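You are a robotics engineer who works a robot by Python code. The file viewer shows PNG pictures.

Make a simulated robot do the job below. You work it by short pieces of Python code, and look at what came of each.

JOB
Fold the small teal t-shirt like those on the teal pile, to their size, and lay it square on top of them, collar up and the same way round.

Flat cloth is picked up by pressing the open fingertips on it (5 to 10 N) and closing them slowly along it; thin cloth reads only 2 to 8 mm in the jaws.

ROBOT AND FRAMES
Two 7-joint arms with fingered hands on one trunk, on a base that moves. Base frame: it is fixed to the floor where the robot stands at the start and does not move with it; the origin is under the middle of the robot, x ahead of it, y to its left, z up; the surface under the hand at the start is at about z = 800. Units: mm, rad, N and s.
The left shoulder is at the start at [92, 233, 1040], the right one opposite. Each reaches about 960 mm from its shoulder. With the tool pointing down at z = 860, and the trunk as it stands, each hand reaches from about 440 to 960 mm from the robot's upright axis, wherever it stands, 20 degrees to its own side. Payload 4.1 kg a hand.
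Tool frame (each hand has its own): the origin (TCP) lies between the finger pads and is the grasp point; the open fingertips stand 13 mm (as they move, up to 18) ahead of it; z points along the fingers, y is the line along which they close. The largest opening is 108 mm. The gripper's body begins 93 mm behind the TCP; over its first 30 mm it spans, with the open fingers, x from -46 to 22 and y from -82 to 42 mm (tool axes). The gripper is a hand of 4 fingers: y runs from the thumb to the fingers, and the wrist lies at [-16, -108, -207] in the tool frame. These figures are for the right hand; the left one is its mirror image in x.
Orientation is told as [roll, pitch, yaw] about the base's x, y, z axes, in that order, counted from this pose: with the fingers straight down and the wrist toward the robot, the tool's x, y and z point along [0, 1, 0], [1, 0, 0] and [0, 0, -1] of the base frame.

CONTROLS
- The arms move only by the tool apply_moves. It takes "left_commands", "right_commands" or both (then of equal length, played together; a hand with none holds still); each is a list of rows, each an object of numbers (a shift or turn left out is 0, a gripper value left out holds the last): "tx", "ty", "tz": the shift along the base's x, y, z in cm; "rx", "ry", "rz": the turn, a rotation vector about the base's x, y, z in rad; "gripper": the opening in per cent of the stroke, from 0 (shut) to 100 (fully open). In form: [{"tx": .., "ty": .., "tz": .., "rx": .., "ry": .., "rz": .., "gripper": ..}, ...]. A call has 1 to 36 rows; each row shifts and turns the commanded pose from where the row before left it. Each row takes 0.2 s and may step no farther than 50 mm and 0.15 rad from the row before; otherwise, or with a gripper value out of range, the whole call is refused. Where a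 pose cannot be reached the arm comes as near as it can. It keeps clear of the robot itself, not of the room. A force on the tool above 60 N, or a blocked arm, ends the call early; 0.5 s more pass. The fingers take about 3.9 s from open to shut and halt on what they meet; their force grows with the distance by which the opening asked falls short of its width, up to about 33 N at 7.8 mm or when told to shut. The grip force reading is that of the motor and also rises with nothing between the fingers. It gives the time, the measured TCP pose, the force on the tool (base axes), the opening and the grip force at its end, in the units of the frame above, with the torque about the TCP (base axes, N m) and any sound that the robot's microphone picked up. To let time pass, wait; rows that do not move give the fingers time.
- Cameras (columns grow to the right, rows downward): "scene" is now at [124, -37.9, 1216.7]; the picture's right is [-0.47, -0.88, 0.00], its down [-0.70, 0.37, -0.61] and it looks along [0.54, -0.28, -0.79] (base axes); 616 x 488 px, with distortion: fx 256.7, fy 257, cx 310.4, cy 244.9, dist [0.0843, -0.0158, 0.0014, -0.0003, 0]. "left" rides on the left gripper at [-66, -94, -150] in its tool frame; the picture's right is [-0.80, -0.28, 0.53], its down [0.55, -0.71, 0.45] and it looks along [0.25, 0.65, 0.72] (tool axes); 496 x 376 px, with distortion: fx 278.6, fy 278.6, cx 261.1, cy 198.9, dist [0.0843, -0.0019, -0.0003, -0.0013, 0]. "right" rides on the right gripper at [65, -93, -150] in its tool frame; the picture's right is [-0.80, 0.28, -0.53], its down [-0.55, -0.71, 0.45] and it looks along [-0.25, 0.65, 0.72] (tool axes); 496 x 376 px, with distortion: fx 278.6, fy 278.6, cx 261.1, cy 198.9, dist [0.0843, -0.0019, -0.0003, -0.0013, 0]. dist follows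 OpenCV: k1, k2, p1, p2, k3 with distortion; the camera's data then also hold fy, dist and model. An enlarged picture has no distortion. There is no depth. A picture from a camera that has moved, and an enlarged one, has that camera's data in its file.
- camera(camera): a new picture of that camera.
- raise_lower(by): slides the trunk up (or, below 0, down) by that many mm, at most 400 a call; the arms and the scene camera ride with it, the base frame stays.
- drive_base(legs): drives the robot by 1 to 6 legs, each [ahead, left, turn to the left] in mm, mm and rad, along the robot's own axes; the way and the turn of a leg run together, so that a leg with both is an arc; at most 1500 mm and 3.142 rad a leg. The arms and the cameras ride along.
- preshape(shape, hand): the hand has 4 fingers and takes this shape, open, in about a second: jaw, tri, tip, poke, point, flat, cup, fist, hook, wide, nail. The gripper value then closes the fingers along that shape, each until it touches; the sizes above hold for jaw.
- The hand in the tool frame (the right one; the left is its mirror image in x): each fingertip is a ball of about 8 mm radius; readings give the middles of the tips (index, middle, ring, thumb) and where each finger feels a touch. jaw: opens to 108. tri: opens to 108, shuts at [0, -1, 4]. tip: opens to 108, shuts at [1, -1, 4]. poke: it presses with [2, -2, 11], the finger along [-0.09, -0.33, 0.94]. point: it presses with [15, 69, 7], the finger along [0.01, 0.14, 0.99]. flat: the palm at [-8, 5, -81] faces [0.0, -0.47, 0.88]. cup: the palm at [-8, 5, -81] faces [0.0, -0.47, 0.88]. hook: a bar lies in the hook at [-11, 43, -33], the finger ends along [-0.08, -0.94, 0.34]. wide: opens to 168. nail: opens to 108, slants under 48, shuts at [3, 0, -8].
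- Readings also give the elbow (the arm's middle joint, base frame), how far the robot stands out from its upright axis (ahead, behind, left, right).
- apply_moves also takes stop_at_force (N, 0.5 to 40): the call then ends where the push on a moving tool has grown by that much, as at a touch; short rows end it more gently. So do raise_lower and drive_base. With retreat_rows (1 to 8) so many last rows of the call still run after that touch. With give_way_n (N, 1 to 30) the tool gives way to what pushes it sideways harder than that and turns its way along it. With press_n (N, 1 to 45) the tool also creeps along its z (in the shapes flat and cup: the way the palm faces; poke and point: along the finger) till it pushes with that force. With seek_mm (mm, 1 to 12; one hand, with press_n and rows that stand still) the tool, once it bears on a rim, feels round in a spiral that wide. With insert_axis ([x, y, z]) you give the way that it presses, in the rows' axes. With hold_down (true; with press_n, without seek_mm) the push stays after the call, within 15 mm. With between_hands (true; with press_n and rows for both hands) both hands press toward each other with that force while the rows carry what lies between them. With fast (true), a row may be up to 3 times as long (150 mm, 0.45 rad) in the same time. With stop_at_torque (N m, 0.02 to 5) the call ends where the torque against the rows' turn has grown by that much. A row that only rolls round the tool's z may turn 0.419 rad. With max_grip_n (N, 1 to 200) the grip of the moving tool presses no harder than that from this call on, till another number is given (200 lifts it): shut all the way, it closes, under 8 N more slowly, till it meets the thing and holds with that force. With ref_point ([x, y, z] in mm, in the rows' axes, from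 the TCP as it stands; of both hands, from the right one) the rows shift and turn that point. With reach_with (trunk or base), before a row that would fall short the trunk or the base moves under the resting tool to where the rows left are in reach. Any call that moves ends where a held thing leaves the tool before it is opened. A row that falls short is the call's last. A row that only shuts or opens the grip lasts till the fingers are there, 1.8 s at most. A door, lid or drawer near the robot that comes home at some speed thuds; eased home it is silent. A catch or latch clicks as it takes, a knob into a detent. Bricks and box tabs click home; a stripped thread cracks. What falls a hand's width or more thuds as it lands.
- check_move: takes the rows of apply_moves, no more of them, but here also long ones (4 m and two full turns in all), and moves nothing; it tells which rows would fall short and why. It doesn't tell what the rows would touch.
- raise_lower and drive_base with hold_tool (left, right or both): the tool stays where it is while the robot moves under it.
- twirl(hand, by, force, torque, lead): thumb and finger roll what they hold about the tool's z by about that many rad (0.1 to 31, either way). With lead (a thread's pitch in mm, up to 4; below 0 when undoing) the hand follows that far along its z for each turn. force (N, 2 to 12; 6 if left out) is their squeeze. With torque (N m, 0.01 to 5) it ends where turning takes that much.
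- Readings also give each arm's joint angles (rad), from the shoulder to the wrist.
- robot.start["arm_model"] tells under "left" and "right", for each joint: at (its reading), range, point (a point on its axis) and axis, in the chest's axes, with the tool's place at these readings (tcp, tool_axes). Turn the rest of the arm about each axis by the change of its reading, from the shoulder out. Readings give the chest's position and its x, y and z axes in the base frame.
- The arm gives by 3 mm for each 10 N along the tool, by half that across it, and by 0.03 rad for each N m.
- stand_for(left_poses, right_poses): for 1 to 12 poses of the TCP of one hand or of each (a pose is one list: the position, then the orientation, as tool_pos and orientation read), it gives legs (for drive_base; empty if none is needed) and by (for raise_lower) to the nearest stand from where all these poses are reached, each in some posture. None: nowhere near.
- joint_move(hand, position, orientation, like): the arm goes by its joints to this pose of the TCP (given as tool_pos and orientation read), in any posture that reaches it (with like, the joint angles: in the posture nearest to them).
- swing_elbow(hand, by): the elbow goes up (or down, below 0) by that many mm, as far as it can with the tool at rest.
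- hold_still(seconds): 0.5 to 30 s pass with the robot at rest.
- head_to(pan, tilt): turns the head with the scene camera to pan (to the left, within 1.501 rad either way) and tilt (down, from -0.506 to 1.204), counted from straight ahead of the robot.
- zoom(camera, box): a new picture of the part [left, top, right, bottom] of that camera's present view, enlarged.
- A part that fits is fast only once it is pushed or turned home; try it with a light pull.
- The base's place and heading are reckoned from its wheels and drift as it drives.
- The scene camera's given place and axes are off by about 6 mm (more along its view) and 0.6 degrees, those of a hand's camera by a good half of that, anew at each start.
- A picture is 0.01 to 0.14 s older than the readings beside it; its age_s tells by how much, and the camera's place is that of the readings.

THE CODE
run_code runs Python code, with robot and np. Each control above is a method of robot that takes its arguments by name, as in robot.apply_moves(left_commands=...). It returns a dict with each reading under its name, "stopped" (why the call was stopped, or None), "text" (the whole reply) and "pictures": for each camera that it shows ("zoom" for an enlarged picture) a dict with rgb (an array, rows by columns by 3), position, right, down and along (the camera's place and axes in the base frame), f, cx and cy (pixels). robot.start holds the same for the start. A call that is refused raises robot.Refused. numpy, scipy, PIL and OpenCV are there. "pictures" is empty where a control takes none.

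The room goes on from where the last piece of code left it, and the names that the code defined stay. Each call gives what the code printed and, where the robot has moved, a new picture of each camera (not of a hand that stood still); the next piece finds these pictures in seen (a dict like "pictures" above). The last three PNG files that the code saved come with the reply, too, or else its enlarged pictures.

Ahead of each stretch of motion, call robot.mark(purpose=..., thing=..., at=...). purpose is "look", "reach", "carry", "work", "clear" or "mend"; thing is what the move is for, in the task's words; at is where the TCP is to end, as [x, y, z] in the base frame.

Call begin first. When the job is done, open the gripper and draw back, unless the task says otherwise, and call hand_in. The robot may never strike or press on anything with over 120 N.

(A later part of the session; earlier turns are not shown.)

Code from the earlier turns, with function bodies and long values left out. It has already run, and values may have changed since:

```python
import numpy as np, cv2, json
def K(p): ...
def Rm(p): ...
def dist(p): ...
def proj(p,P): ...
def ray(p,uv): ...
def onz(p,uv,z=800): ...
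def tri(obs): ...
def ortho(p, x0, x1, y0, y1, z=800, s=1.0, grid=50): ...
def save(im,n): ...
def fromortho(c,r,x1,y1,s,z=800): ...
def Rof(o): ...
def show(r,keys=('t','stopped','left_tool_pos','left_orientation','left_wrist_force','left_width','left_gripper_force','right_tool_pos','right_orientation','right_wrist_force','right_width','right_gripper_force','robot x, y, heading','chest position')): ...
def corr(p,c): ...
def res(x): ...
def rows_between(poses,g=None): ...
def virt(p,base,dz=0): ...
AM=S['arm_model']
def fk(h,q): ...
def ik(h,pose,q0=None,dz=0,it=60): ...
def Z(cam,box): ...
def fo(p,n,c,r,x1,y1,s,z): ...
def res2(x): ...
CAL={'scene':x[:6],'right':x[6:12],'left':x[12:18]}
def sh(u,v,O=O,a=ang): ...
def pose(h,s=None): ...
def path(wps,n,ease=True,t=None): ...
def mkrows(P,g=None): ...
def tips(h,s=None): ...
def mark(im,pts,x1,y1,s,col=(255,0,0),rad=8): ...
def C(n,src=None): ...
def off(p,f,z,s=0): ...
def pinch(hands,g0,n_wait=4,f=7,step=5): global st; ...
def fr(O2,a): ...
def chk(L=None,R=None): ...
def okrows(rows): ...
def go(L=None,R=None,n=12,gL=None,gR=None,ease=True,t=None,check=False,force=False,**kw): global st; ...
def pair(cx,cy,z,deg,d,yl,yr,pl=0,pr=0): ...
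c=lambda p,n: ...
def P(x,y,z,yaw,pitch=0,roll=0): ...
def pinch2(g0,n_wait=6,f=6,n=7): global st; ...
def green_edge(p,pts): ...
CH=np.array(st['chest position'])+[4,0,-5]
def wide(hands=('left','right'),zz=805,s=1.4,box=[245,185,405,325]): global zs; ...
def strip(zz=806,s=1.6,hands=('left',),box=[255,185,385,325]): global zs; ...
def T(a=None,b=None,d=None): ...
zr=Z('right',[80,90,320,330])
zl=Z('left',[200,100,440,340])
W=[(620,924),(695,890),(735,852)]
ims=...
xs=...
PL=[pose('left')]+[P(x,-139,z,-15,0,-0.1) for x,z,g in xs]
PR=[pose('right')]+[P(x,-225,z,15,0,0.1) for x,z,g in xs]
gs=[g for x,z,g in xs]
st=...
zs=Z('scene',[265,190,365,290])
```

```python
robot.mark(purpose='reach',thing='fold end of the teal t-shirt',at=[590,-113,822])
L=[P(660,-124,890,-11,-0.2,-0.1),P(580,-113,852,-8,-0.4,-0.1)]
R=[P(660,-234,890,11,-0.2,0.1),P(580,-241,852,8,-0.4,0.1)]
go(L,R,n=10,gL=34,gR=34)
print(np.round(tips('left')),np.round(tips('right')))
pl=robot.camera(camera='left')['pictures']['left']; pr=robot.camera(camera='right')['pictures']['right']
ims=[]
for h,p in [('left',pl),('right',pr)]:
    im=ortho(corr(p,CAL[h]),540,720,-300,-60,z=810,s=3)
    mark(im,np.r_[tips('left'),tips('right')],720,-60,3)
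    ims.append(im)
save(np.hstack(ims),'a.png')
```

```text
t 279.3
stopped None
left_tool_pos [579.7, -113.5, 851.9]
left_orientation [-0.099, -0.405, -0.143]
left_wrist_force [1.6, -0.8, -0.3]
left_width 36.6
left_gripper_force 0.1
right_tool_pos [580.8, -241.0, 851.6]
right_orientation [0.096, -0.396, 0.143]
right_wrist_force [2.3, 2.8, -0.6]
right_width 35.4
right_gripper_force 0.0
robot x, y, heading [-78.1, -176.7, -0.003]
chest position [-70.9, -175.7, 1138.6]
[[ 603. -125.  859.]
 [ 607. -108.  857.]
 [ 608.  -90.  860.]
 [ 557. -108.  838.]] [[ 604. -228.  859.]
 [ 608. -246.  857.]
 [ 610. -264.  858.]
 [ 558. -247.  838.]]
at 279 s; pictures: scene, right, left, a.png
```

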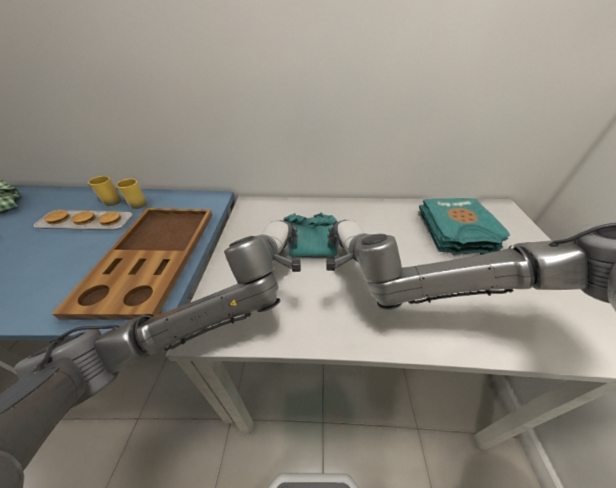

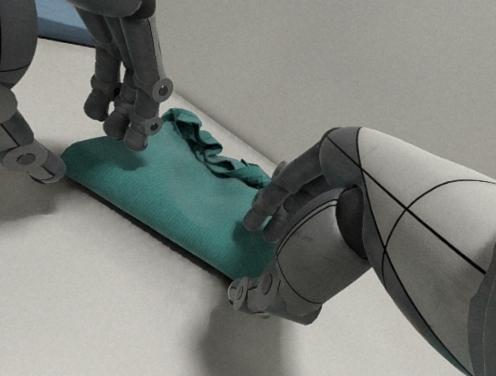

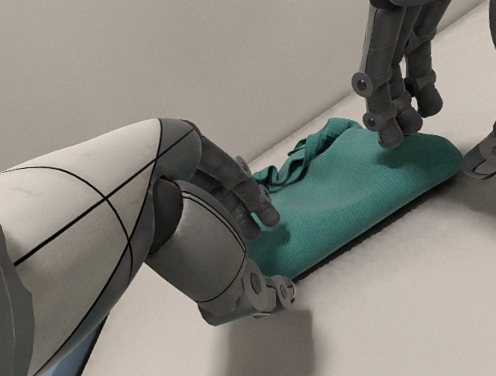

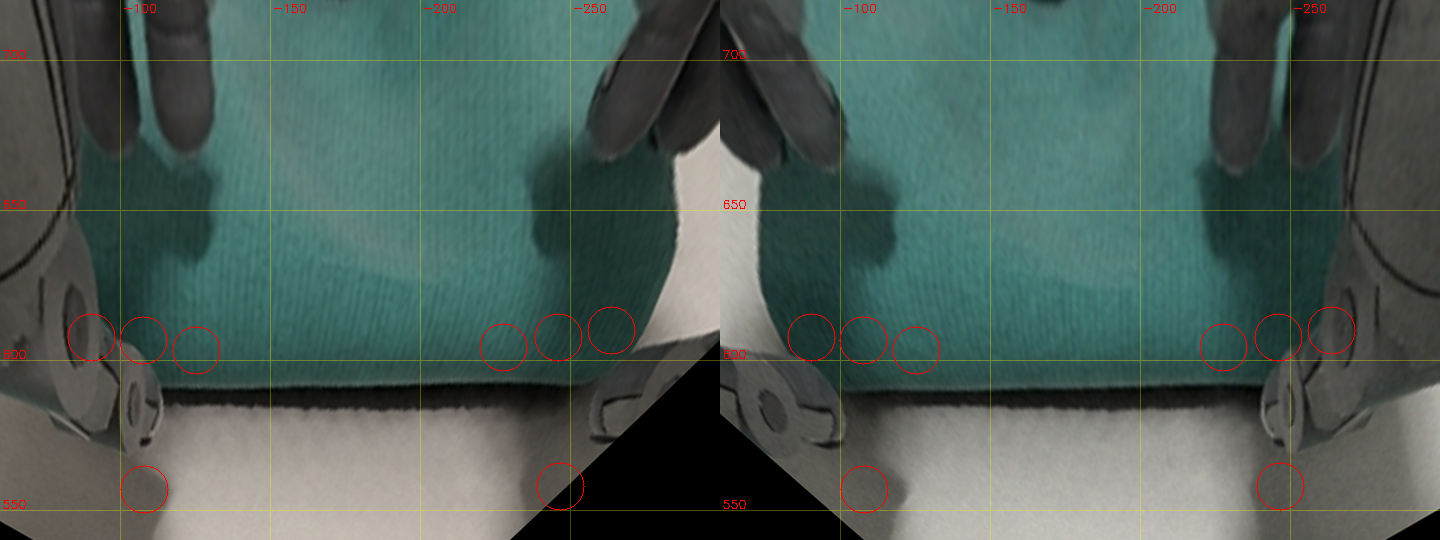

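```python
zr=Z('right',[0,0,200,210]); zl=Z('left',[296,0,496,210])
save(np.hstack([zl['rgb'],zr['rgb']]),'b.png'); print(zr['rgb'].shape)
# side view of the left thumb as seen by the right camera, on the plane through the thumb
def side(p,y,x0=470,x1=680,z0=790,z1=960,s=4):
    xs=x0+np.arange(int((x1-x0)*s))/s; zs_=z1-np.arange(int((z1-z0)*s))/s
    Zg,X=np.meshgrid(zs_,xs,indexing='ij')
    u=proj(p,np.stack([X.ravel(),np.full(X.size,y),Zg.ravel()],1)).astype(np.float32)
    im=cv2.remap(np.ascontiguousarray(p['rgb']),u[:,0].reshape(X.shape),u[:,1].reshape(X.shape),cv2.INTER_CUBIC)
    ov=im.copy()
    for x in range(int(np.ceil(x0/20))*20,x1,20):
        cv2.line(ov,(int((x-x0)*s),0),(int((x-x0)*s),im.shape[0]),(255,255,0),1); cv2.putText(ov,str(x),(int((x-x0)*s)+2,12),0,.4,(255,0,0),1)
    for z in range(int(np.ceil(z0/20))*20,z1,20):
        cv2.line(ov,(0,int((z1-z)*s)),(im.shape[1],int((z1-z)*s)),(255,255,0),1); cv2.putText(ov,str(z),(2,int((z1-z)*s)-2),0,.4,(255,0,0),1)
    return cv2.addWeighted(im,.5,ov,.5,0)
save(np.hstack([side(corr(pr,CAL['right']),-108),side(corr(pl,CAL['left']),-247)]),'a.png')
for th in [0.55,0.65]:
    chk([P(600,-113,824,-8,-th,-0.1),P(620,-113,950,-8,-0.3,-0.1),P(700,-113,1080,-8,0,-0.1)],[P(600,-241,824,8,-th,0.1),P(620,-241,950,8,-0.3,0.1),P(700,-241,1080,8,0,0.1)])
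```

```text
(375, 496, 3)
every row is in reach
every row is in reach
at 279 s; pictures: scene, b.png, a.png
```

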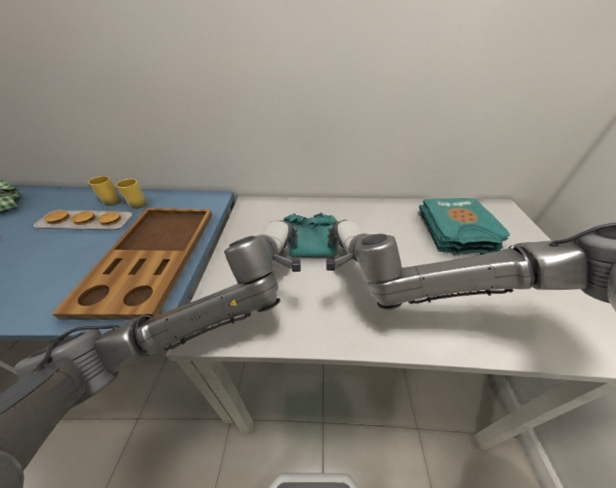

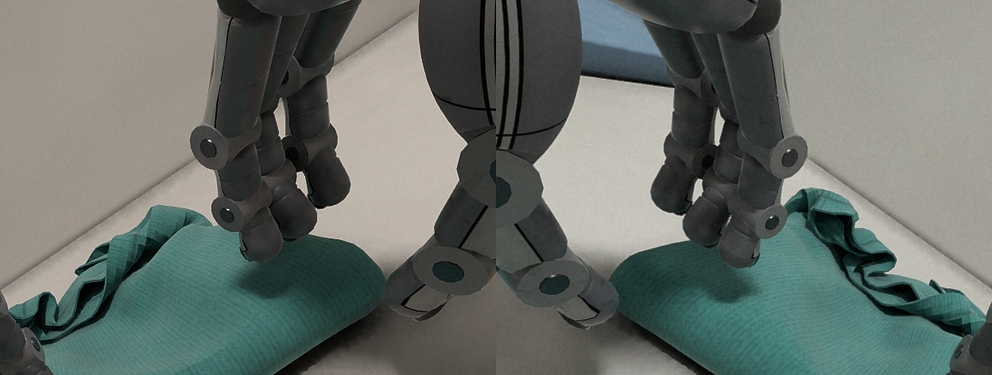

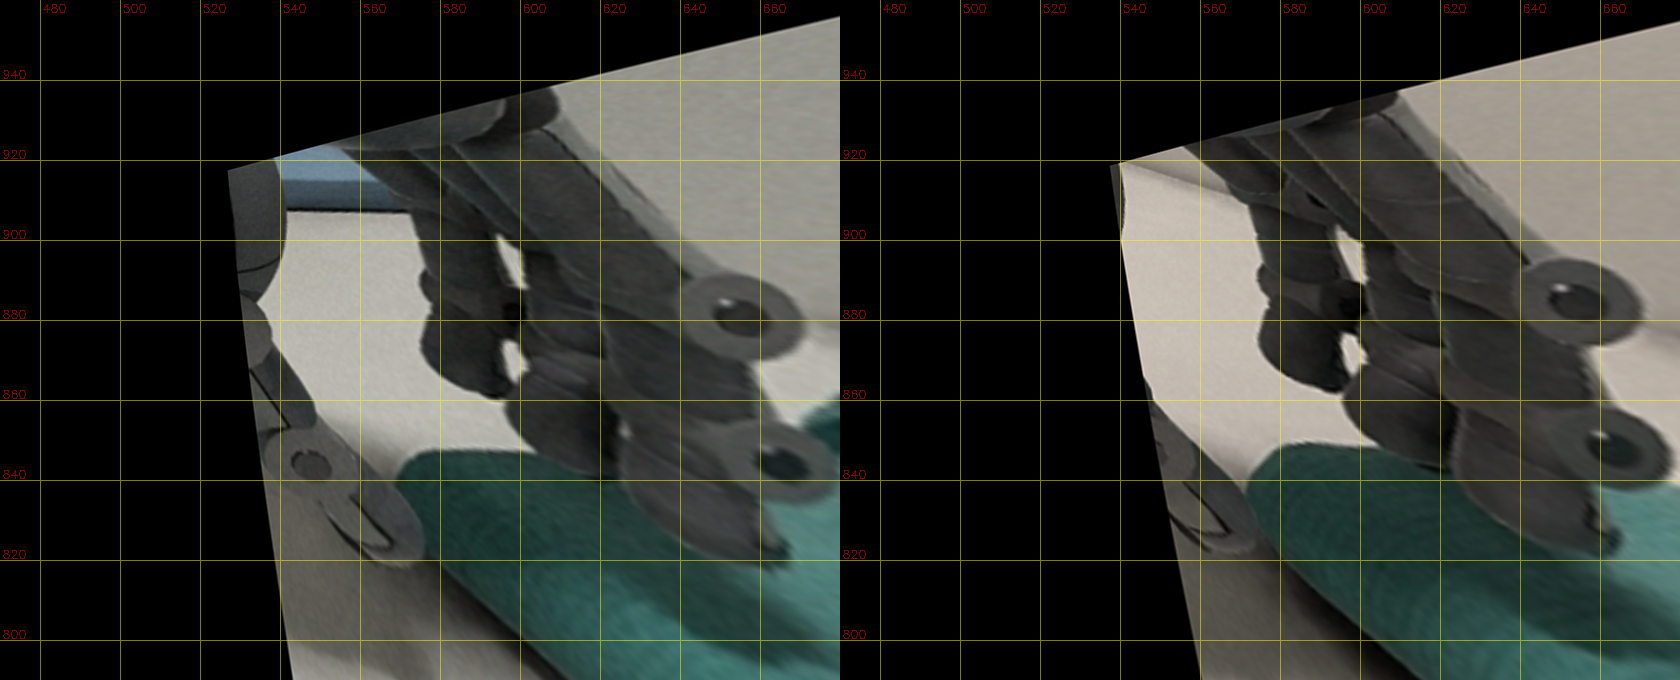

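```python
W=[(592,835,-0.55),(604,829.5,-0.6),(622,829,-0.6)]
go([P(x,-116,z,-8,p,-0.1) for x,z,p in W],[P(x,-238,z,8,p,0.1) for x,z,p in W],n=9,gL=41,gR=41)
print(np.round(tips('left'),1),np.round(tips('right'),1))
zr=Z('right',[0,40,260,260]); zl=Z('left',[236,40,496,260])
save(np.hstack([zl['rgb'],zr['rgb']]),'b.png')
```

```text
t 281.6
stopped None
left_tool_pos [621.8, -115.7, 829.2]
left_orientation [-0.101, -0.592, -0.138]
left_wrist_force [-1.3, 1.2, -0.9]
left_width 44.1
left_gripper_force 0.2
right_tool_pos [621.0, -238.4, 829.0]
right_orientation [0.103, -0.604, 0.14]
right_wrist_force [-1.2, -0.6, 2.7]
right_width 43.2
right_gripper_force 0.1
robot x, y, heading [-78.1, -176.7, -0.003]
chest position [-71.4, -175.7, 1138.0]
[[ 646.4 -127.6  843.4]
 [ 649.8 -109.8  841.4]
 [ 651.9  -93.4  843.7]
 [ 598.3 -110.9  809.3]] [[ 646.2 -225.4  844.4]
 [ 648.8 -243.3  841.7]
 [ 651.5 -261.5  842.7]
 [ 599.3 -242.5  809. ]]
at 282 s; pictures: scene, right, left, b.png
```

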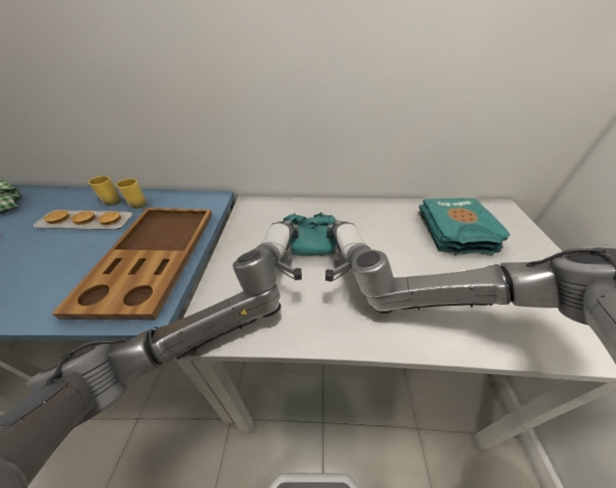

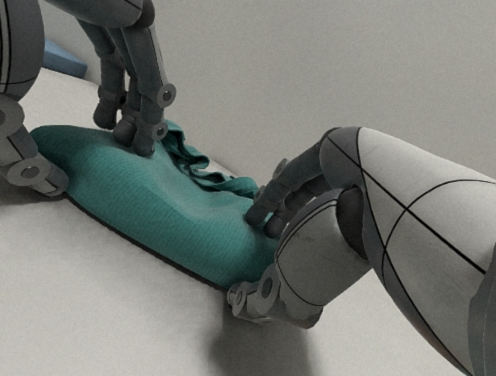

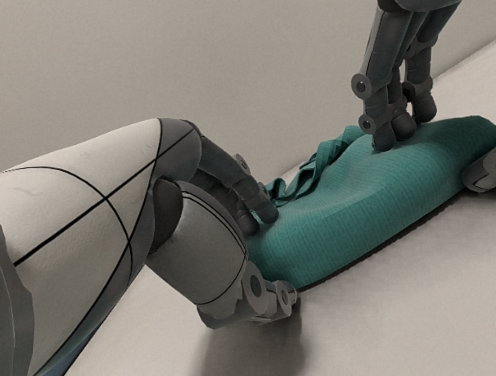

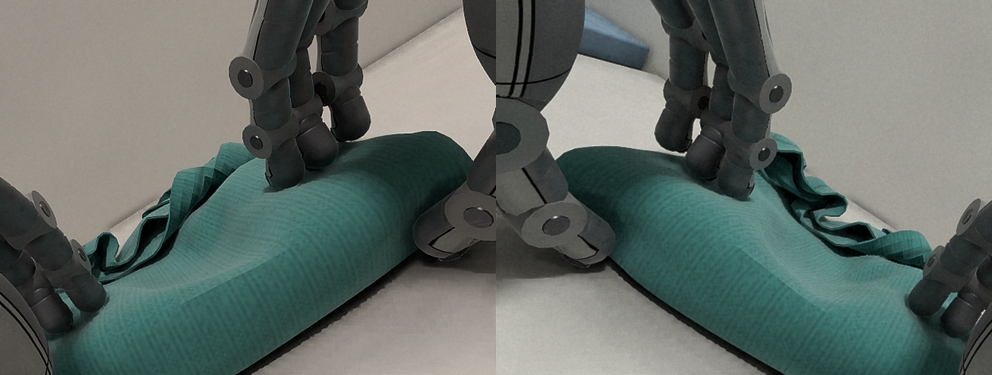

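```python
gs=[36,31,26,21,16,11,6,0,0,0]
PL=[pose('left')];PR=[pose('right')]
for g in gs:
    w=max(g*1.08,9); z=811.8+0.565*(8+w/2); x=622-4*(44-w)/35
    PL.append(P(x,-116,z,-8,-0.6,-0.1)); PR.append(P(x,-238,z,8,-0.6,0.1))
st=robot.apply_moves(left_commands=mkrows(np.array(PL),gs),right_commands=mkrows(np.array(PR),gs)); show(st)
print(np.round(tips('left'),1),np.round(tips('right'),1))
zr=Z('right',[0,40,260,260]); zl=Z('left',[236,40,496,260])
save(np.hstack([zl['rgb'],zr['rgb']]),'b.png')
```

```text
t 284.5
stopped None
left_tool_pos [618.2, -116.4, 819.4]
left_orientation [-0.1, -0.602, -0.14]
left_wrist_force [2.4, -0.7, 3.9]
left_width 9.3
left_gripper_force 33.0
right_tool_pos [619.0, -237.6, 819.7]
right_orientation [0.103, -0.607, 0.14]
right_wrist_force [0.6, 0.0, 4.1]
right_width 7.5
right_gripper_force 33.0
robot x, y, heading [-78.0, -176.7, -0.003]
chest position [-71.4, -175.7, 1138.1]
[[ 632.  -127.7  824.2]
 [ 633.4 -108.7  823.4]
 [ 631.1  -91.3  821.3]
 [ 614.9 -118.3  818.7]] [[ 630.9 -230.3  824.6]
 [ 633.3 -244.8  822.9]
 [ 630.9 -263.6  821.2]
 [ 614.6 -235.6  816.8]]
at 285 s; pictures: scene, right, left, b.png
```

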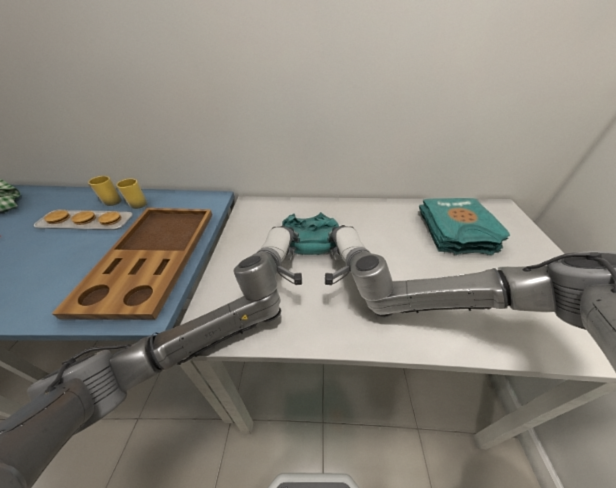

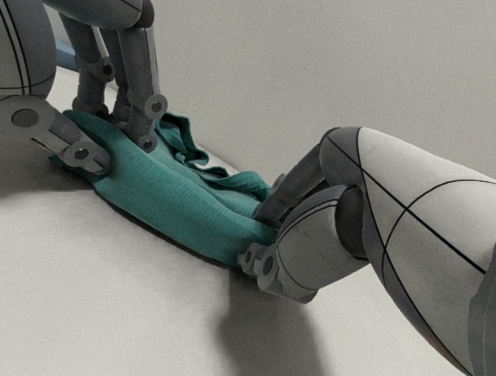

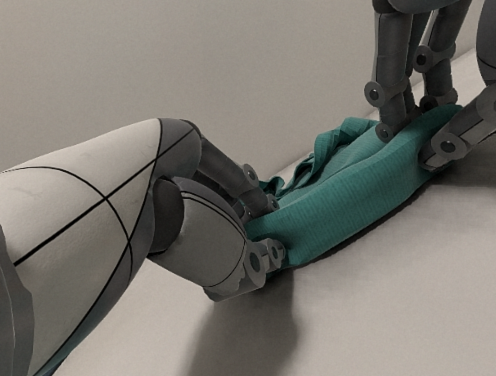

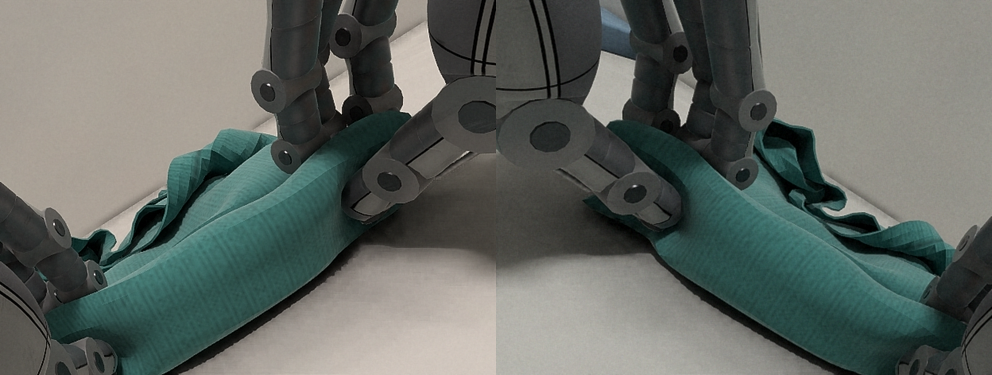

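```python
LP=[P(590,-586,1085,-8,0,-0.1),P(700,-586,1000,-8,0,-0.1),P(810,-586,872,-8,0,-0.1),P(825,-586,900,-8,0,-0.1)]
RP=[P(590,-708,1085,8,0,0.1),P(700,-708,1000,8,0,0.1),P(810,-708,872,8,0,0.1),P(825,-708,900,8,0,0.1)]
r=robot.stand_for(left_poses=[p.tolist() for p in LP],right_poses=[p.tolist() for p in RP]); print(r['text'])
sc=C('scene')
for uv in [(480,445),(247,432),(268,487),(358,487),(313,473),(500,380),(575,487)]:
    print(uv,np.round(onz(sc,uv,0)),np.round(onz(sc,uv,300)))
print(sc['position'])
import glob,os
print(sorted(glob.glob('*.png'),key=os.path.getmtime))
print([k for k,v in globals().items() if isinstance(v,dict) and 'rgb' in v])
print(robot.start['text'][:1500])
```

```text
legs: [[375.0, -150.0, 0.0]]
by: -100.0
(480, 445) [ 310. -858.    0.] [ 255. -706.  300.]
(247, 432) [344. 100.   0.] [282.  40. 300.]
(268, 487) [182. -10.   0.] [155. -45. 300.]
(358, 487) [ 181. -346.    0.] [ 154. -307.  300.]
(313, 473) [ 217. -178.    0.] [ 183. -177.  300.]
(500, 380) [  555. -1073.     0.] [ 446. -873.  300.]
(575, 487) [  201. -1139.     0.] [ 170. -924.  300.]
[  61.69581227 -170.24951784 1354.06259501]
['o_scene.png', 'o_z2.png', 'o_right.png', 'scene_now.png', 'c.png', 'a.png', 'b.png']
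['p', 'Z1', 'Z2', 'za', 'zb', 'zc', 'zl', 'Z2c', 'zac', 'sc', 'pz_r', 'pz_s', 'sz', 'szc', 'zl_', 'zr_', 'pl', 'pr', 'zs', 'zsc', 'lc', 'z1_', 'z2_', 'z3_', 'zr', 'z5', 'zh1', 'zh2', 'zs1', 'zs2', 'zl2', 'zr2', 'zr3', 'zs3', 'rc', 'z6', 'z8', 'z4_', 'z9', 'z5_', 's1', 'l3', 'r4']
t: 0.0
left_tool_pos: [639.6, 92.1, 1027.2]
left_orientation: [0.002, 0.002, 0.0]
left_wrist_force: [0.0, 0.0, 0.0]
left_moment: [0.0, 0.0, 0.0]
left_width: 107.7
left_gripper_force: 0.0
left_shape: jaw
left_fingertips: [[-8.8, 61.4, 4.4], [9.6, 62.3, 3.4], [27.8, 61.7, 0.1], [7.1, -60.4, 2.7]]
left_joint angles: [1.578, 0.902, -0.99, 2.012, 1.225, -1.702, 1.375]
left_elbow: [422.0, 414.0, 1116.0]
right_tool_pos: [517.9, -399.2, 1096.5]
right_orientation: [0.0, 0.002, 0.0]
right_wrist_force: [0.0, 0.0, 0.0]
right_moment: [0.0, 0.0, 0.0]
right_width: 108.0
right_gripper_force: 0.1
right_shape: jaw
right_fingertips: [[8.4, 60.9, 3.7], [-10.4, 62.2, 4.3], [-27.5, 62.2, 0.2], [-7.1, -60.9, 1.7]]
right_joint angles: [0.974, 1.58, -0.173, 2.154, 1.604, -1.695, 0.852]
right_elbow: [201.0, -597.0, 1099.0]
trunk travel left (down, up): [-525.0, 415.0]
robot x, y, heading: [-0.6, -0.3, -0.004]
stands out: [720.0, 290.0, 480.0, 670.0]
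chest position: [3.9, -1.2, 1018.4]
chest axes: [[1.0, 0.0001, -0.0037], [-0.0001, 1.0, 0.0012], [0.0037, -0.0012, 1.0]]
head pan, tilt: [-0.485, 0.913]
at 285 s; pictures: scene
```

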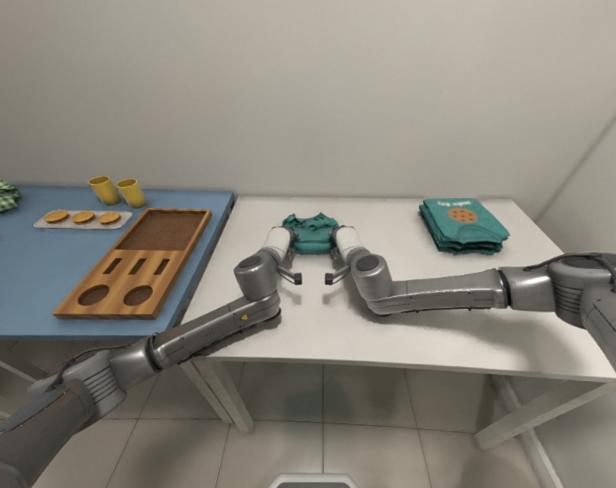

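```python
p0=robot.start['pictures']['scene']
im=cv2.resize(p0['rgb'],None,fx=2,fy=2,interpolation=cv2.INTER_CUBIC); save(im,'a.png')
save(ortho(p0,-300,600,-1150,100,z=0,s=0.8,grid=100),'b.png')
print(np.round(pose('left'),2),st['left_joint angles'],st['left_elbow']); print(st['right_joint angles'],st['right_elbow'])
for h in AM: print(h,np.round(AM[h]['range'],2).tolist())
def inbase(p,bx,by,hd):
    q=np.array(p,float).copy(); d=q[:2]-[bx,by]; cs,sn=np.cos(hd),np.sin(hd)
    q[0]=cs*d[0]+sn*d[1]; q[1]=-sn*d[0]+cs*d[1]; q[5]-=hd; return q
def test(bx,by,hd,cz,LP=LP,RP=RP,v=False):
    global CH
    CH=np.array([6.6+4,1,cz-5]); out=[]
    for h,PP in [('left',LP),('right',RP)]:
        q=np.array(st[h+'_joint angles'])
        for p in PP:
            q,e,m,el=ik(h,inbase(p,bx,by,hd),q0=q)
            cs,sn=np.cos(hd),np.sin(hd); elw=[bx+cs*el[0]-sn*el[1],by+sn*el[0]+cs*el[1],el[2]]
            out.append((e,m))
            if v: print(h,np.round(q,2),round(e,3),round(m,2),np.round(elw))
    o=np.array(out); return o[:,0].max().round(3),o[:,1].min().round(2)
for bx,by,hd in [(20,-330,0),(60,-330,0),(60,-390,0),(20,-390,0),(20,-300,-0.3),(20,-300,-0.45),(0,-250,-0.45),(50,-250,-0.45),(50,-300,-0.35),(80,-280,-0.3)]:
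    print(bx,by,hd,[test(bx,by,hd,cz) for cz in (1040,1140)])
```

```text
[ 6.182e+02 -1.164e+02  8.194e+02 -1.000e-01 -6.000e-01 -1.400e-01] [0.56, 0.538, -0.944, 1.817, -0.342, -0.955, 1.304] [224.0, 216.0, 864.0]
[1.035, 0.782, -1.592, 1.824, -0.342, -1.058, 1.984] [315.0, -610.0, 1019.0]
left [[-1.15, 2.97], [-0.4, 2.57], [-2.57, 2.57], [0.03, 2.51], [-2.86, 2.86], [-2.01, 2.01], [-3.0, 3.0]]
right [[-1.15, 2.97], [-0.4, 2.57], [-2.57, 2.57], [0.03, 2.51], [-2.86, 2.86], [-2.01, 2.01], [-3.0, 3.0]]
20 -330 0 [(np.float64(0.087), np.float64(0.26)), (np.float64(0.102), np.float64(0.08))]
60 -330 0 [(np.float64(0.0), np.float64(0.33)), (np.float64(0.0), np.float64(0.19))]
60 -390 0 [(np.float64(0.0), np.float64(0.25)), (np.float64(0.0), np.float64(0.1))]
20 -390 0 [(np.float64(0.0), np.float64(0.36)), (np.float64(0.0), np.float64(0.22))]
20 -300 -0.3 [(np.float64(0.0), np.float64(0.57)), (np.float64(0.0), np.float64(0.54))]
20 -300 -0.45 [(np.float64(0.08), np.float64(0.33)), (np.float64(0.088), np.float64(0.24))]
0 -250 -0.45 [(np.float64(0.207), np.float64(0.48)), (np.float64(0.199), np.float64(0.54))]
50 -250 -0.45 [(np.float64(0.021), np.float64(0.23)), (np.float64(0.025), np.float64(0.23))]
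50 -300 -0.35 [(np.float64(0.0), np.float64(0.57)), (np.float64(0.0), np.float64(0.48))]
80 -280 -0.3 [(np.float64(0.0), np.float64(0.53)), (np.float64(0.0), np.float64(0.39))]
at 285 s; pictures: a.png, b.png
```

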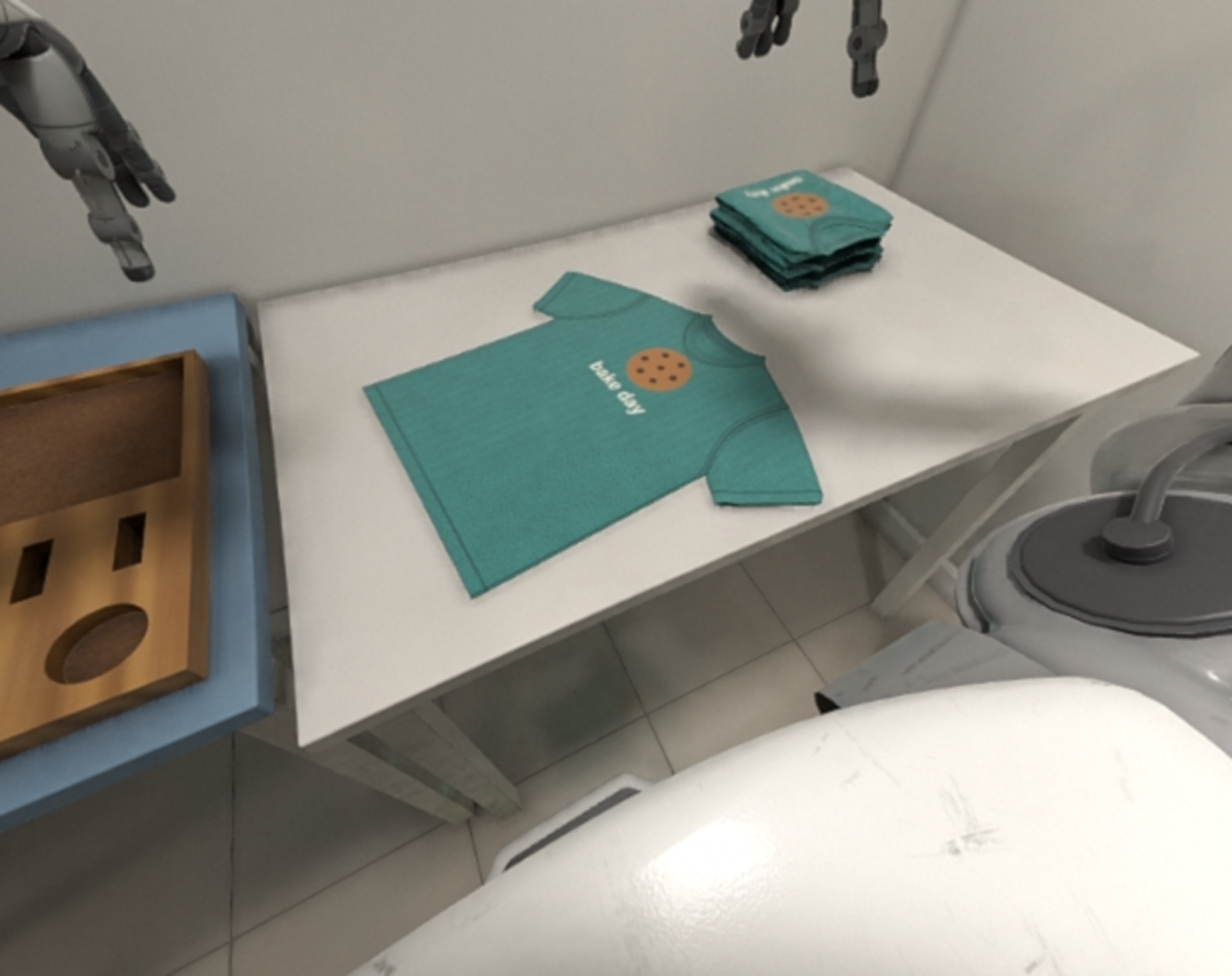

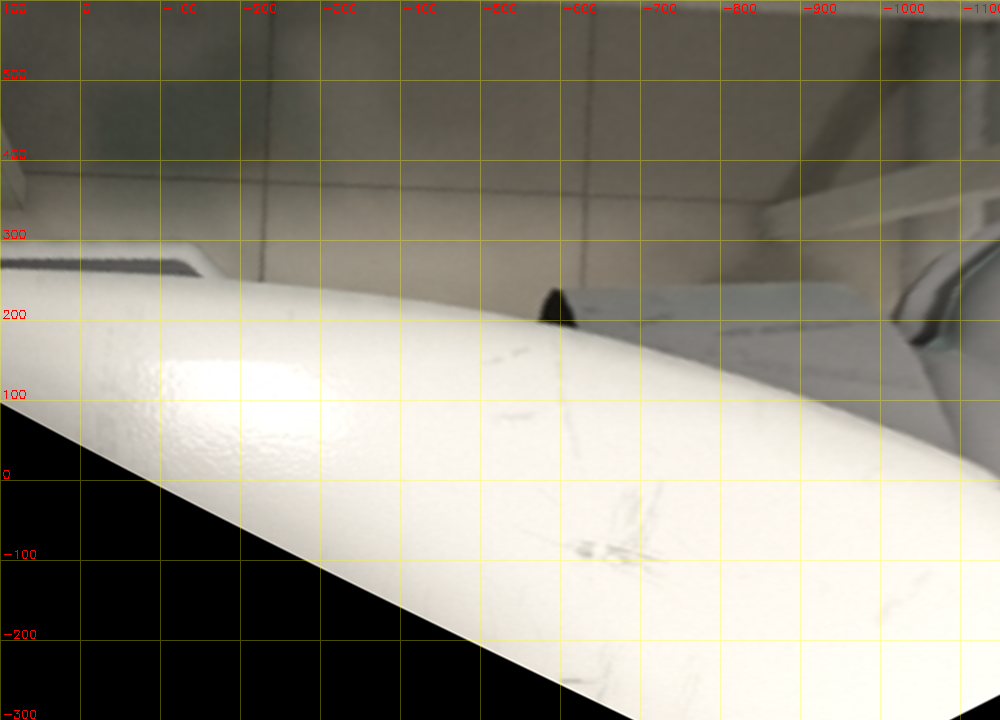

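```python
cands={}
for k,v in list(globals().items()):
    if isinstance(v,dict):
        if 'rgb' in v: cands[k]=v
        else:
            for k2,v2 in v.items():
                if isinstance(v2,dict) and 'rgb' in v2: cands[k+'.'+str(k2)]=v2
                elif k2=='pictures' and isinstance(v2,dict):
                    for k3,v3 in v2.items(): cands[k+'.p.'+k3]=v3
for k,v in robot.start['pictures'].items(): cands['start.'+k]=v
good=[]
for k,v in cands.items():
    try:
        u=proj(v,[[60,-680,150]])[0]; H,W_=v['rgb'].shape[:2]
        if -50<u[0]<W_+50 and -50<u[1]<H+50: good.append(k); print(k,np.round(u),np.round(v['position']))
    except Exception as e: print(k,'err',e)
ims=[cv2.resize(cands[k]['rgb'],(496,376)) for k in good[:6]]
if ims: save(np.hstack(ims[:3]),'a.png')
```

```text
Traceback (most recent call last):
  File "code111", line 6, in <module>
    for k2,v2 in v.items():
                 ~~~~~~~^^
RuntimeError: dictionary changed size during iteration
at 285 s; pictures: none, as the robot has not moved
```

```python
def findpics():
    out={}
    for k,v in list(globals().items()):
        if k=='cands' or not isinstance(v,dict): continue
        if 'rgb' in v: out[k]=v
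        else:
            for k2,v2 in list(v.items()):
                if isinstance(v2,dict) and 'rgb' in v2: out[k+'.'+str(k2)]=v2
                elif k2=='pictures' and isinstance(v2,dict):
                    for k3,v3 in v2.items(): out[k+'.p.'+k3]=v3
    for k,v in robot.start['pictures'].items(): out['start.'+k]=v
    return out
cands=findpics(); good=[]
for k,v in cands.items():
    try:
        u=proj(v,[[60,-680,150]])[0]; H,W_=v['rgb'].shape[:2]
        if -80<u[0]<W_+80 and -80<u[1]<H+80: good.append(k); print(k,np.round(u),np.round(v['position']))
    except Exception as e: print(k,'err',e)
ims=[cv2.resize(cands[k]['rgb'],(496,376)) for k in good[:9]]
while len(ims)%3: ims.append(np.zeros((376,496,3),np.uint8))
if ims: save(np.vstack([np.hstack(ims[i:i+3]) for i in range(0,len(ims),3)]),'a.png')
```

```text
seen.scene [483. 546.] [  66. -176. 1350.]
S.p.scene [471. 369.] [ 124.  -38. 1217.]
P0.scene [471. 369.] [ 124.  -38. 1217.]
sc [484. 543.] [  62. -170. 1354.]
P1.scene [476. 524.] [  24. -177. 1351.]
v.seen.scene [483. 546.] [  66. -176. 1350.]
v.S.p.scene [471. 369.] [ 124.  -38. 1217.]
v.P0.scene [471. 369.] [ 124.  -38. 1217.]
v.sc [484. 543.] [  62. -170. 1354.]
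v.P1.scene [476. 524.] [  24. -177. 1351.]
v.P2.scene [476. 524.] [  24. -176. 1350.]
v.P3.scene [476. 524.] [  22. -176. 1350.]
v.P5.scene [475. 524.] [  26. -176. 1355.]
v.P6.left [466.  93.] [ 439.  110. 1090.]
v.P8.left [506.  88.] [ 452.   84. 1081.]
v.P9.scene [483. 546.] [  67. -176. 1350.]
v.p0 [471. 369.] [ 124.  -38. 1217.]
v.cands.seen.scene [483. 546.] [  66. -176. 1350.]
P2.scene [476. 524.] [  24. -176. 1350.]
P3.scene [476. 524.] [  22. -176. 1350.]
P5.scene [475. 524.] [  26. -176. 1355.]
P6.left [466.  93.] [ 439.  110. 1090.]
P8.left [506.  88.] [ 452.   84. 1081.]
P9.scene [483. 546.] [  67. -176. 1350.]
p0 [471. 369.] [ 124.  -38. 1217.]
v2 [483. 546.] [  66. -176. 1350.]
start.scene [471. 369.] [ 124.  -38. 1217.]
at 285 s; pictures: a.png
```

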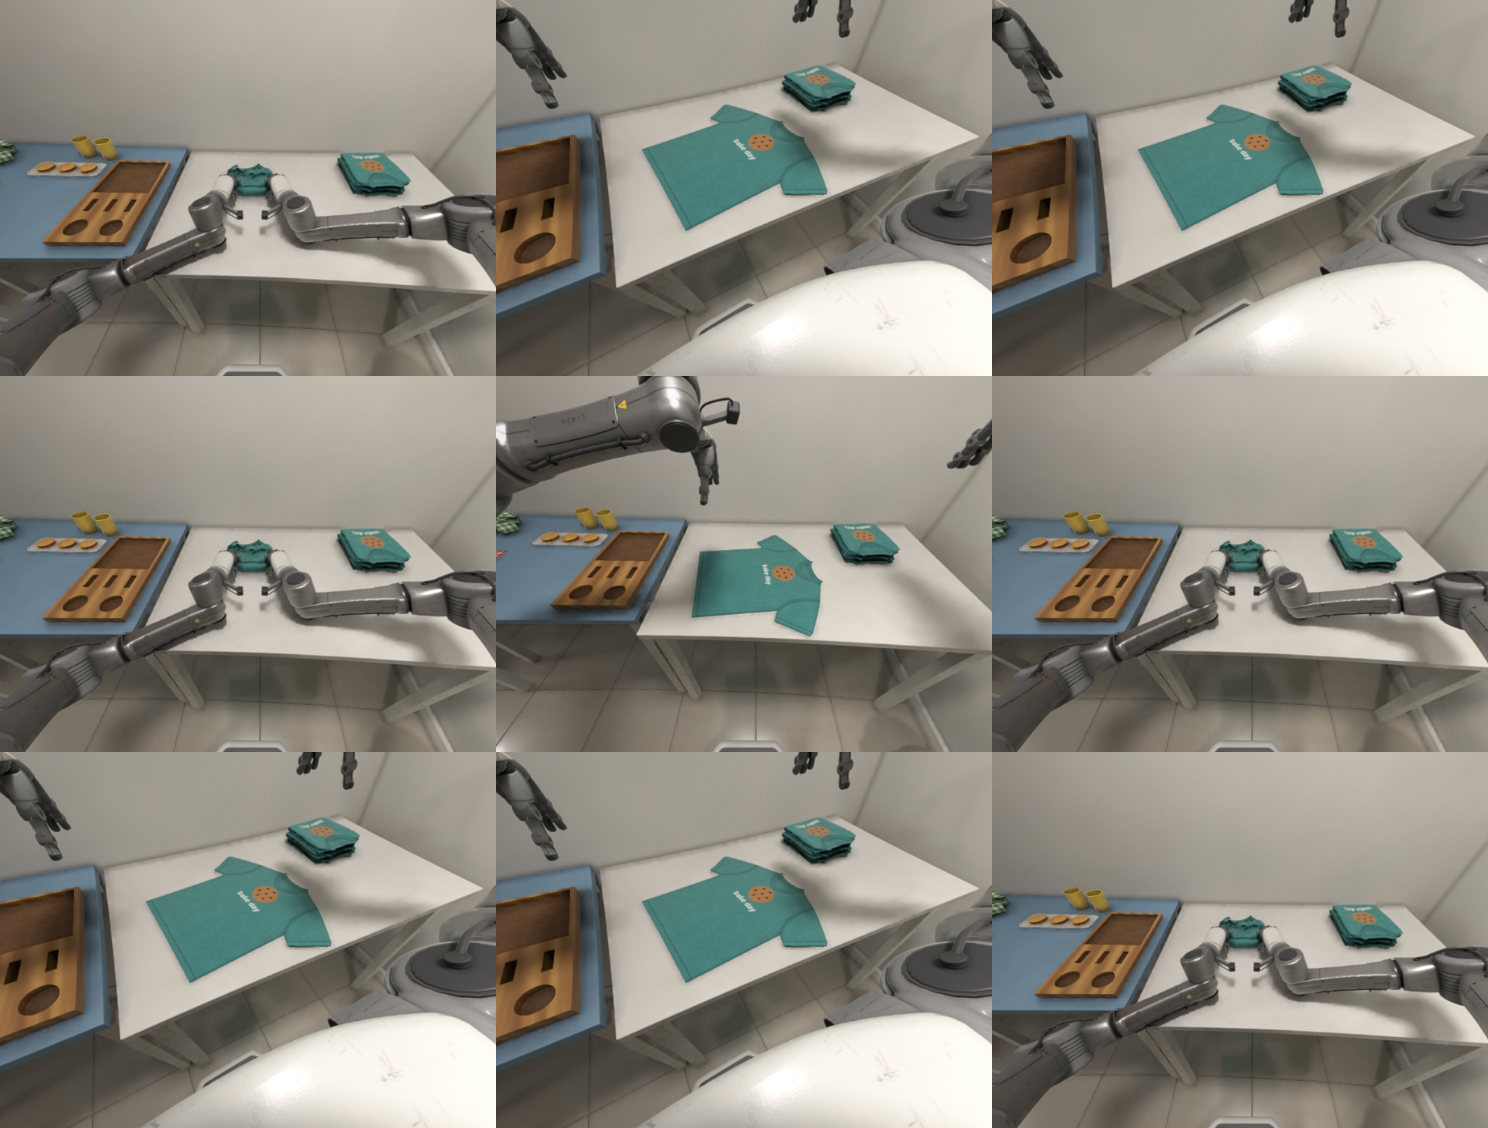

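```python
save(np.hstack([cv2.resize(cands[k]['rgb'],None,fx=1.6,fy=1.6) for k in ['P6.left','P8.left']]),'a.png')
print([k for k in cands if k.endswith('right') and not k.startswith('v.')])
```

```text
['seen.right', 'S.p.right', 'P0.right', 'P1.right', 'P2.right', 'P3.right', 'P5.right', 'P6.right', 'P7.right', 'P8.right', 'P9.right', 'start.right']
at 285 s; pictures: a.png
```

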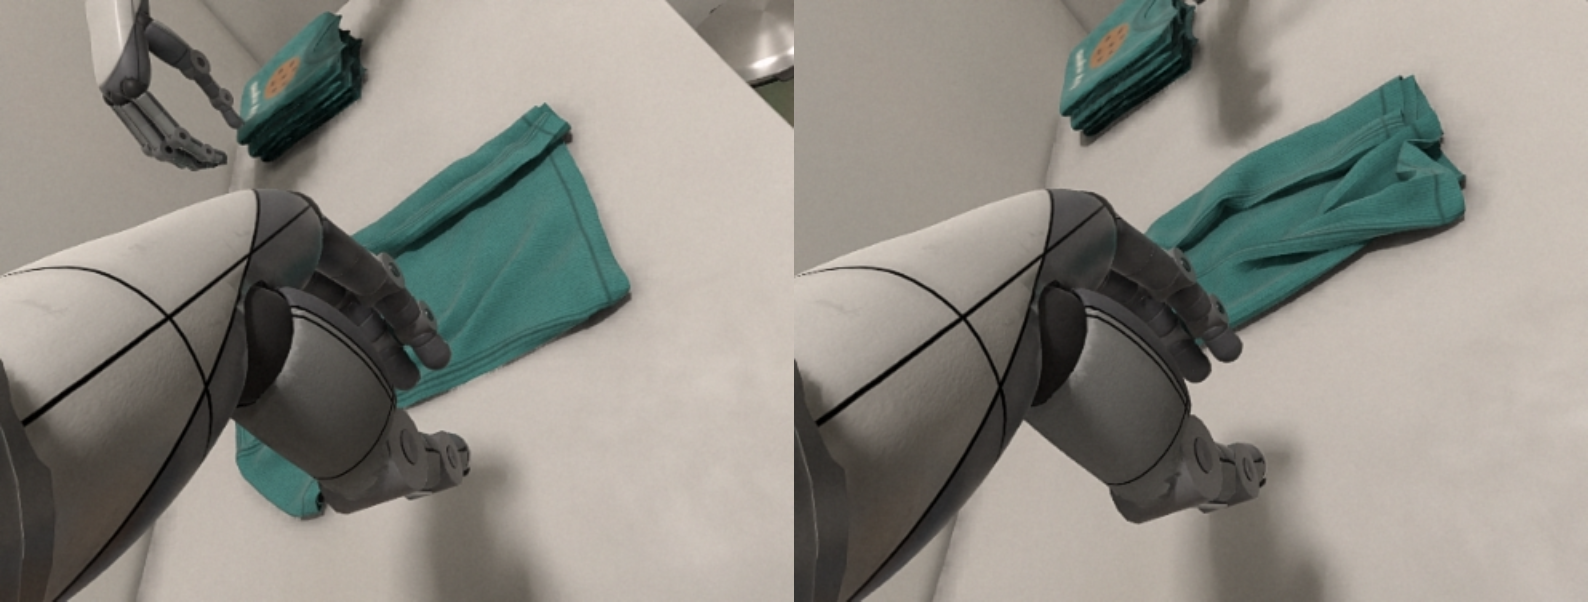

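```python
p6=corr(cands['P6.left'],CAL['left'])
save(cv2.resize(p6['rgb'][0:100,396:496],None,fx=7,fy=7,interpolation=cv2.INTER_CUBIC),'a.png')
for uv in [(440,10),(452,0),(470,52),(483,50),(495,46),(495,5),(495,78),(475,25)]:
    print(uv,[np.round(onz(p6,uv,z)[:2]).tolist() for z in (0,300,400,500,650)])
for bx,by,hd in [(60,-300,-0.2),(60,-280,-0.3),(80,-260,-0.3),(100,-240,-0.3),(100,-260,-0.2),(70,-270,-0.3)]:
    print(bx,by,hd,test(bx,by,hd,1138))
test(70,-280,-0.28,1138,v=True)
```

```text
(440, 10) [[-139.0, -1339.0], [20.0, -940.0], [74.0, -806.0], [127.0, -673.0], [207.0, -473.0]]
(452, 0) [[-195.0, -1353.0], [-20.0, -949.0], [38.0, -815.0], [97.0, -681.0], [184.0, -479.0]]
(470, 52) [[-95.0, -989.0], [52.0, -686.0], [102.0, -585.0], [151.0, -484.0], [224.0, -332.0]]
(483, 50) [[-126.0, -962.0], [30.0, -666.0], [82.0, -568.0], [134.0, -469.0], [212.0, -321.0]]
(495, 46) [[-159.0, -949.0], [6.0, -657.0], [61.0, -560.0], [116.0, -462.0], [199.0, -316.0]]
(495, 5) [[-264.0, -1160.0], [-70.0, -810.0], [-5.0, -693.0], [59.0, -577.0], [156.0, -401.0]]
(495, 78) [[-84.0, -800.0], [60.0, -549.0], [109.0, -465.0], [157.0, -382.0], [229.0, -256.0]]
(475, 25) [[-174.0, -1117.0], [-5.0, -779.0], [52.0, -666.0], [108.0, -553.0], [193.0, -384.0]]
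60 -300 -0.2 (np.float64(0.0), np.float64(0.35))
60 -280 -0.3 (np.float64(0.0), np.float64(0.45))
80 -260 -0.3 (np.float64(0.0), np.float64(0.43))
100 -240 -0.3 (np.float64(0.0), np.float64(0.41))
100 -260 -0.2 (np.float64(0.0), np.float64(0.31))
70 -270 -0.3 (np.float64(0.0), np.float64(0.44))
left [ 2.02  0.46 -1.5   1.85  1.34 -1.43  2.03] 0.0 0.58 [ 551. -199. 1334.]
left [ 1.8   0.43 -1.57  1.62  1.15 -1.31  1.86] 0.0 0.7 [ 585. -194. 1249.]
left [ 1.5   0.28 -1.52  1.17  0.93 -1.14  1.58] 0.0 0.68 [ 587. -216. 1118.]
left [ 1.51  0.27 -1.44  1.11  0.95 -1.17  1.49] 0.0 0.67 [ 586. -221. 1123.]
right [ 1.73  1.51 -1.51  2.11  1.63 -0.89  0.65] 0.0 0.4 [ 167. -883. 1288.]
right [ 1.49  1.22 -1.41  1.8   1.48 -0.84  0.6 ] 0.0 0.72 [ 271. -866. 1224.]
right [ 1.31  0.84 -1.34  1.28  1.44 -0.76  0.37] 0.0 1.23 [ 370. -802. 1123.]
right [ 1.32  0.8  -1.24  1.2   1.45 -0.85  0.3 ] 0.0 1.15 [ 381. -791. 1123.]
at 285 s; pictures: a.png
```

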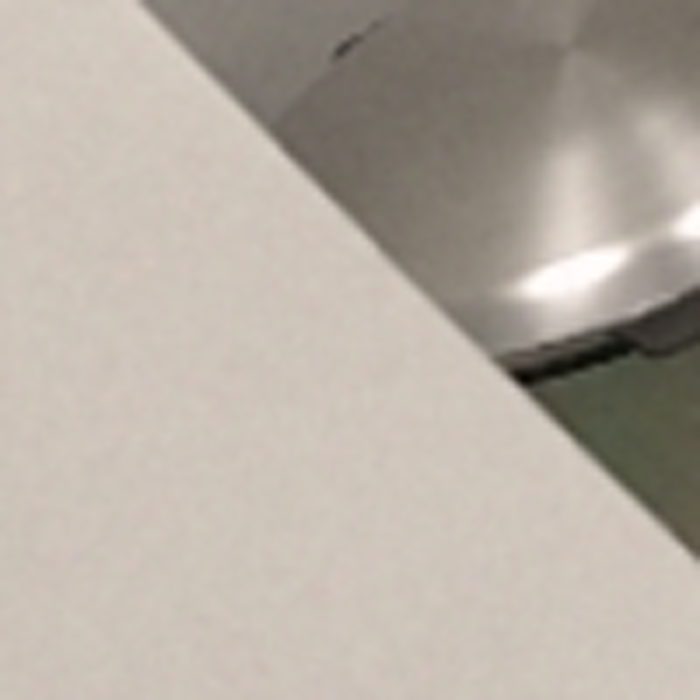

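```python
robot.mark(purpose='carry',thing='folded teal t-shirt to the pile',at=[805,-586,875])
W=[(626,870,-0.52),(655,950,-0.28),(680,1025,-0.06),(665,1085,0)]
go([P(x,-116,z,-8,p,-0.1) for x,z,p in W],[P(x,-238,z,8,p,0.1) for x,z,p in W],n=18)
zs=Z('scene',[250,110,380,270]); save(zs['rgb'],'c.png')
```

```text
t 288.9
stopped None
left_tool_pos [665.8, -115.9, 1084.8]
left_orientation [-0.103, 0.0, -0.138]
left_wrist_force [0.2, -2.2, -1.9]
left_width 5.1
left_gripper_force 32.7
right_tool_pos [665.6, -238.2, 1084.0]
right_orientation [0.092, 0.005, 0.138]
right_wrist_force [-0.8, 0.8, -0.5]
right_width 4.5
right_gripper_force 32.6
robot x, y, heading [-78.0, -176.7, -0.003]
chest position [-69.7, -175.7, 1138.0]
at 289 s; pictures: scene, right, left, c.png
```

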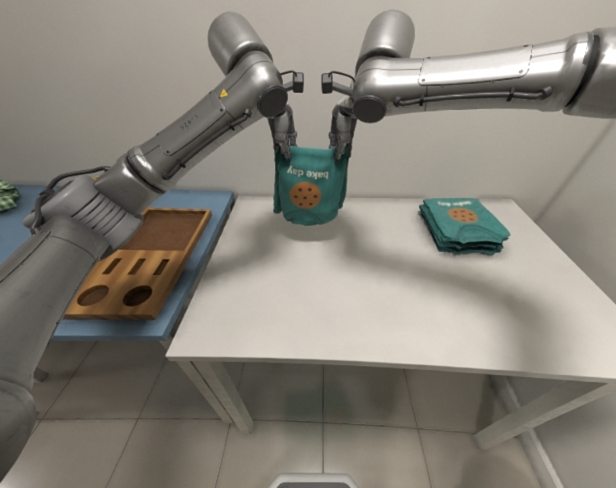

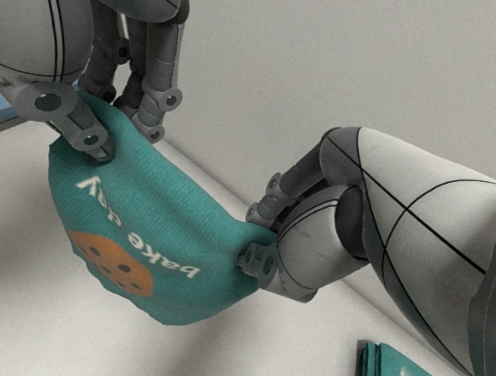

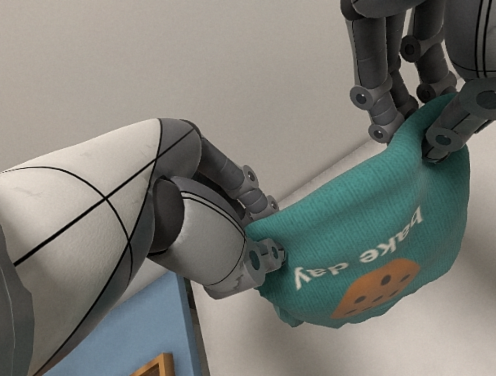

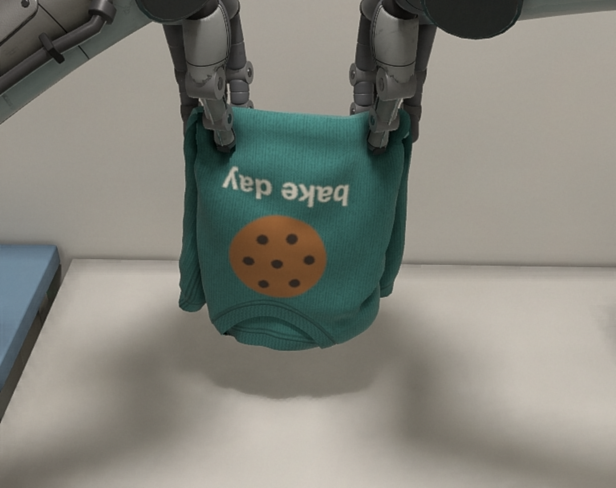

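```python
zs=Z('scene',[262,138,362,238]); zp=Z('scene',[412,185,518,265])
zl=Z('left',[245,150,480,340]); zr=Z('right',[30,130,280,335])
save(np.hstack([cv2.resize(zs['rgb'],None,fx=1.4,fy=1.4),cv2.resize(zp['rgb'],None,fx=1.4,fy=1.4)]),'a.png')
save(np.hstack([cv2.resize(zl['rgb'],None,fx=1.5,fy=1.5),cv2.resize(zr['rgb'],None,fx=1.5,fy=1.5)]),'b.png')
def cookie(p,box=None):
    im=p['rgb'].astype(float); m=((im[...,0]>im[...,1]*1.2)&(im[...,0]>im[...,2]*1.6)&(im[...,0]>40)).astype(np.uint8)
    if box is not None:
        mm=np.zeros_like(m); mm[box[1]:box[3],box[0]:box[2]]=1; m*=mm
    cs,_=cv2.findContours(m,cv2.RETR_EXTERNAL,cv2.CHAIN_APPROX_NONE); cn=max(cs,key=cv2.contourArea); M=cv2.moments(cn)
    return np.array([M['m10']/M['m00'],M['m01']/M['m00']]),cv2.fitEllipse(cn)
print(cookie(zs),cookie(zp))
zsC=c(zs,'scene'); zlC=c(zl,'left'); zrC=c(zr,'right')
save(ortho(zsC,600,900,-300,-50,z=800,s=2),'c.png')
```

```text
(array([274.82525885, 276.5216103 ]), ((274.81134033203125, 276.5234069824219), (127.4745864868164, 152.4172821044922), 97.63031005859375)) (array([301.87165112, 184.46370385]), ((302.2037048339844, 184.4362335205078), (74.8013916015625, 167.52206420898438), 104.26659393310547))
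at 290 s; pictures: a.png, b.png, c.png
```

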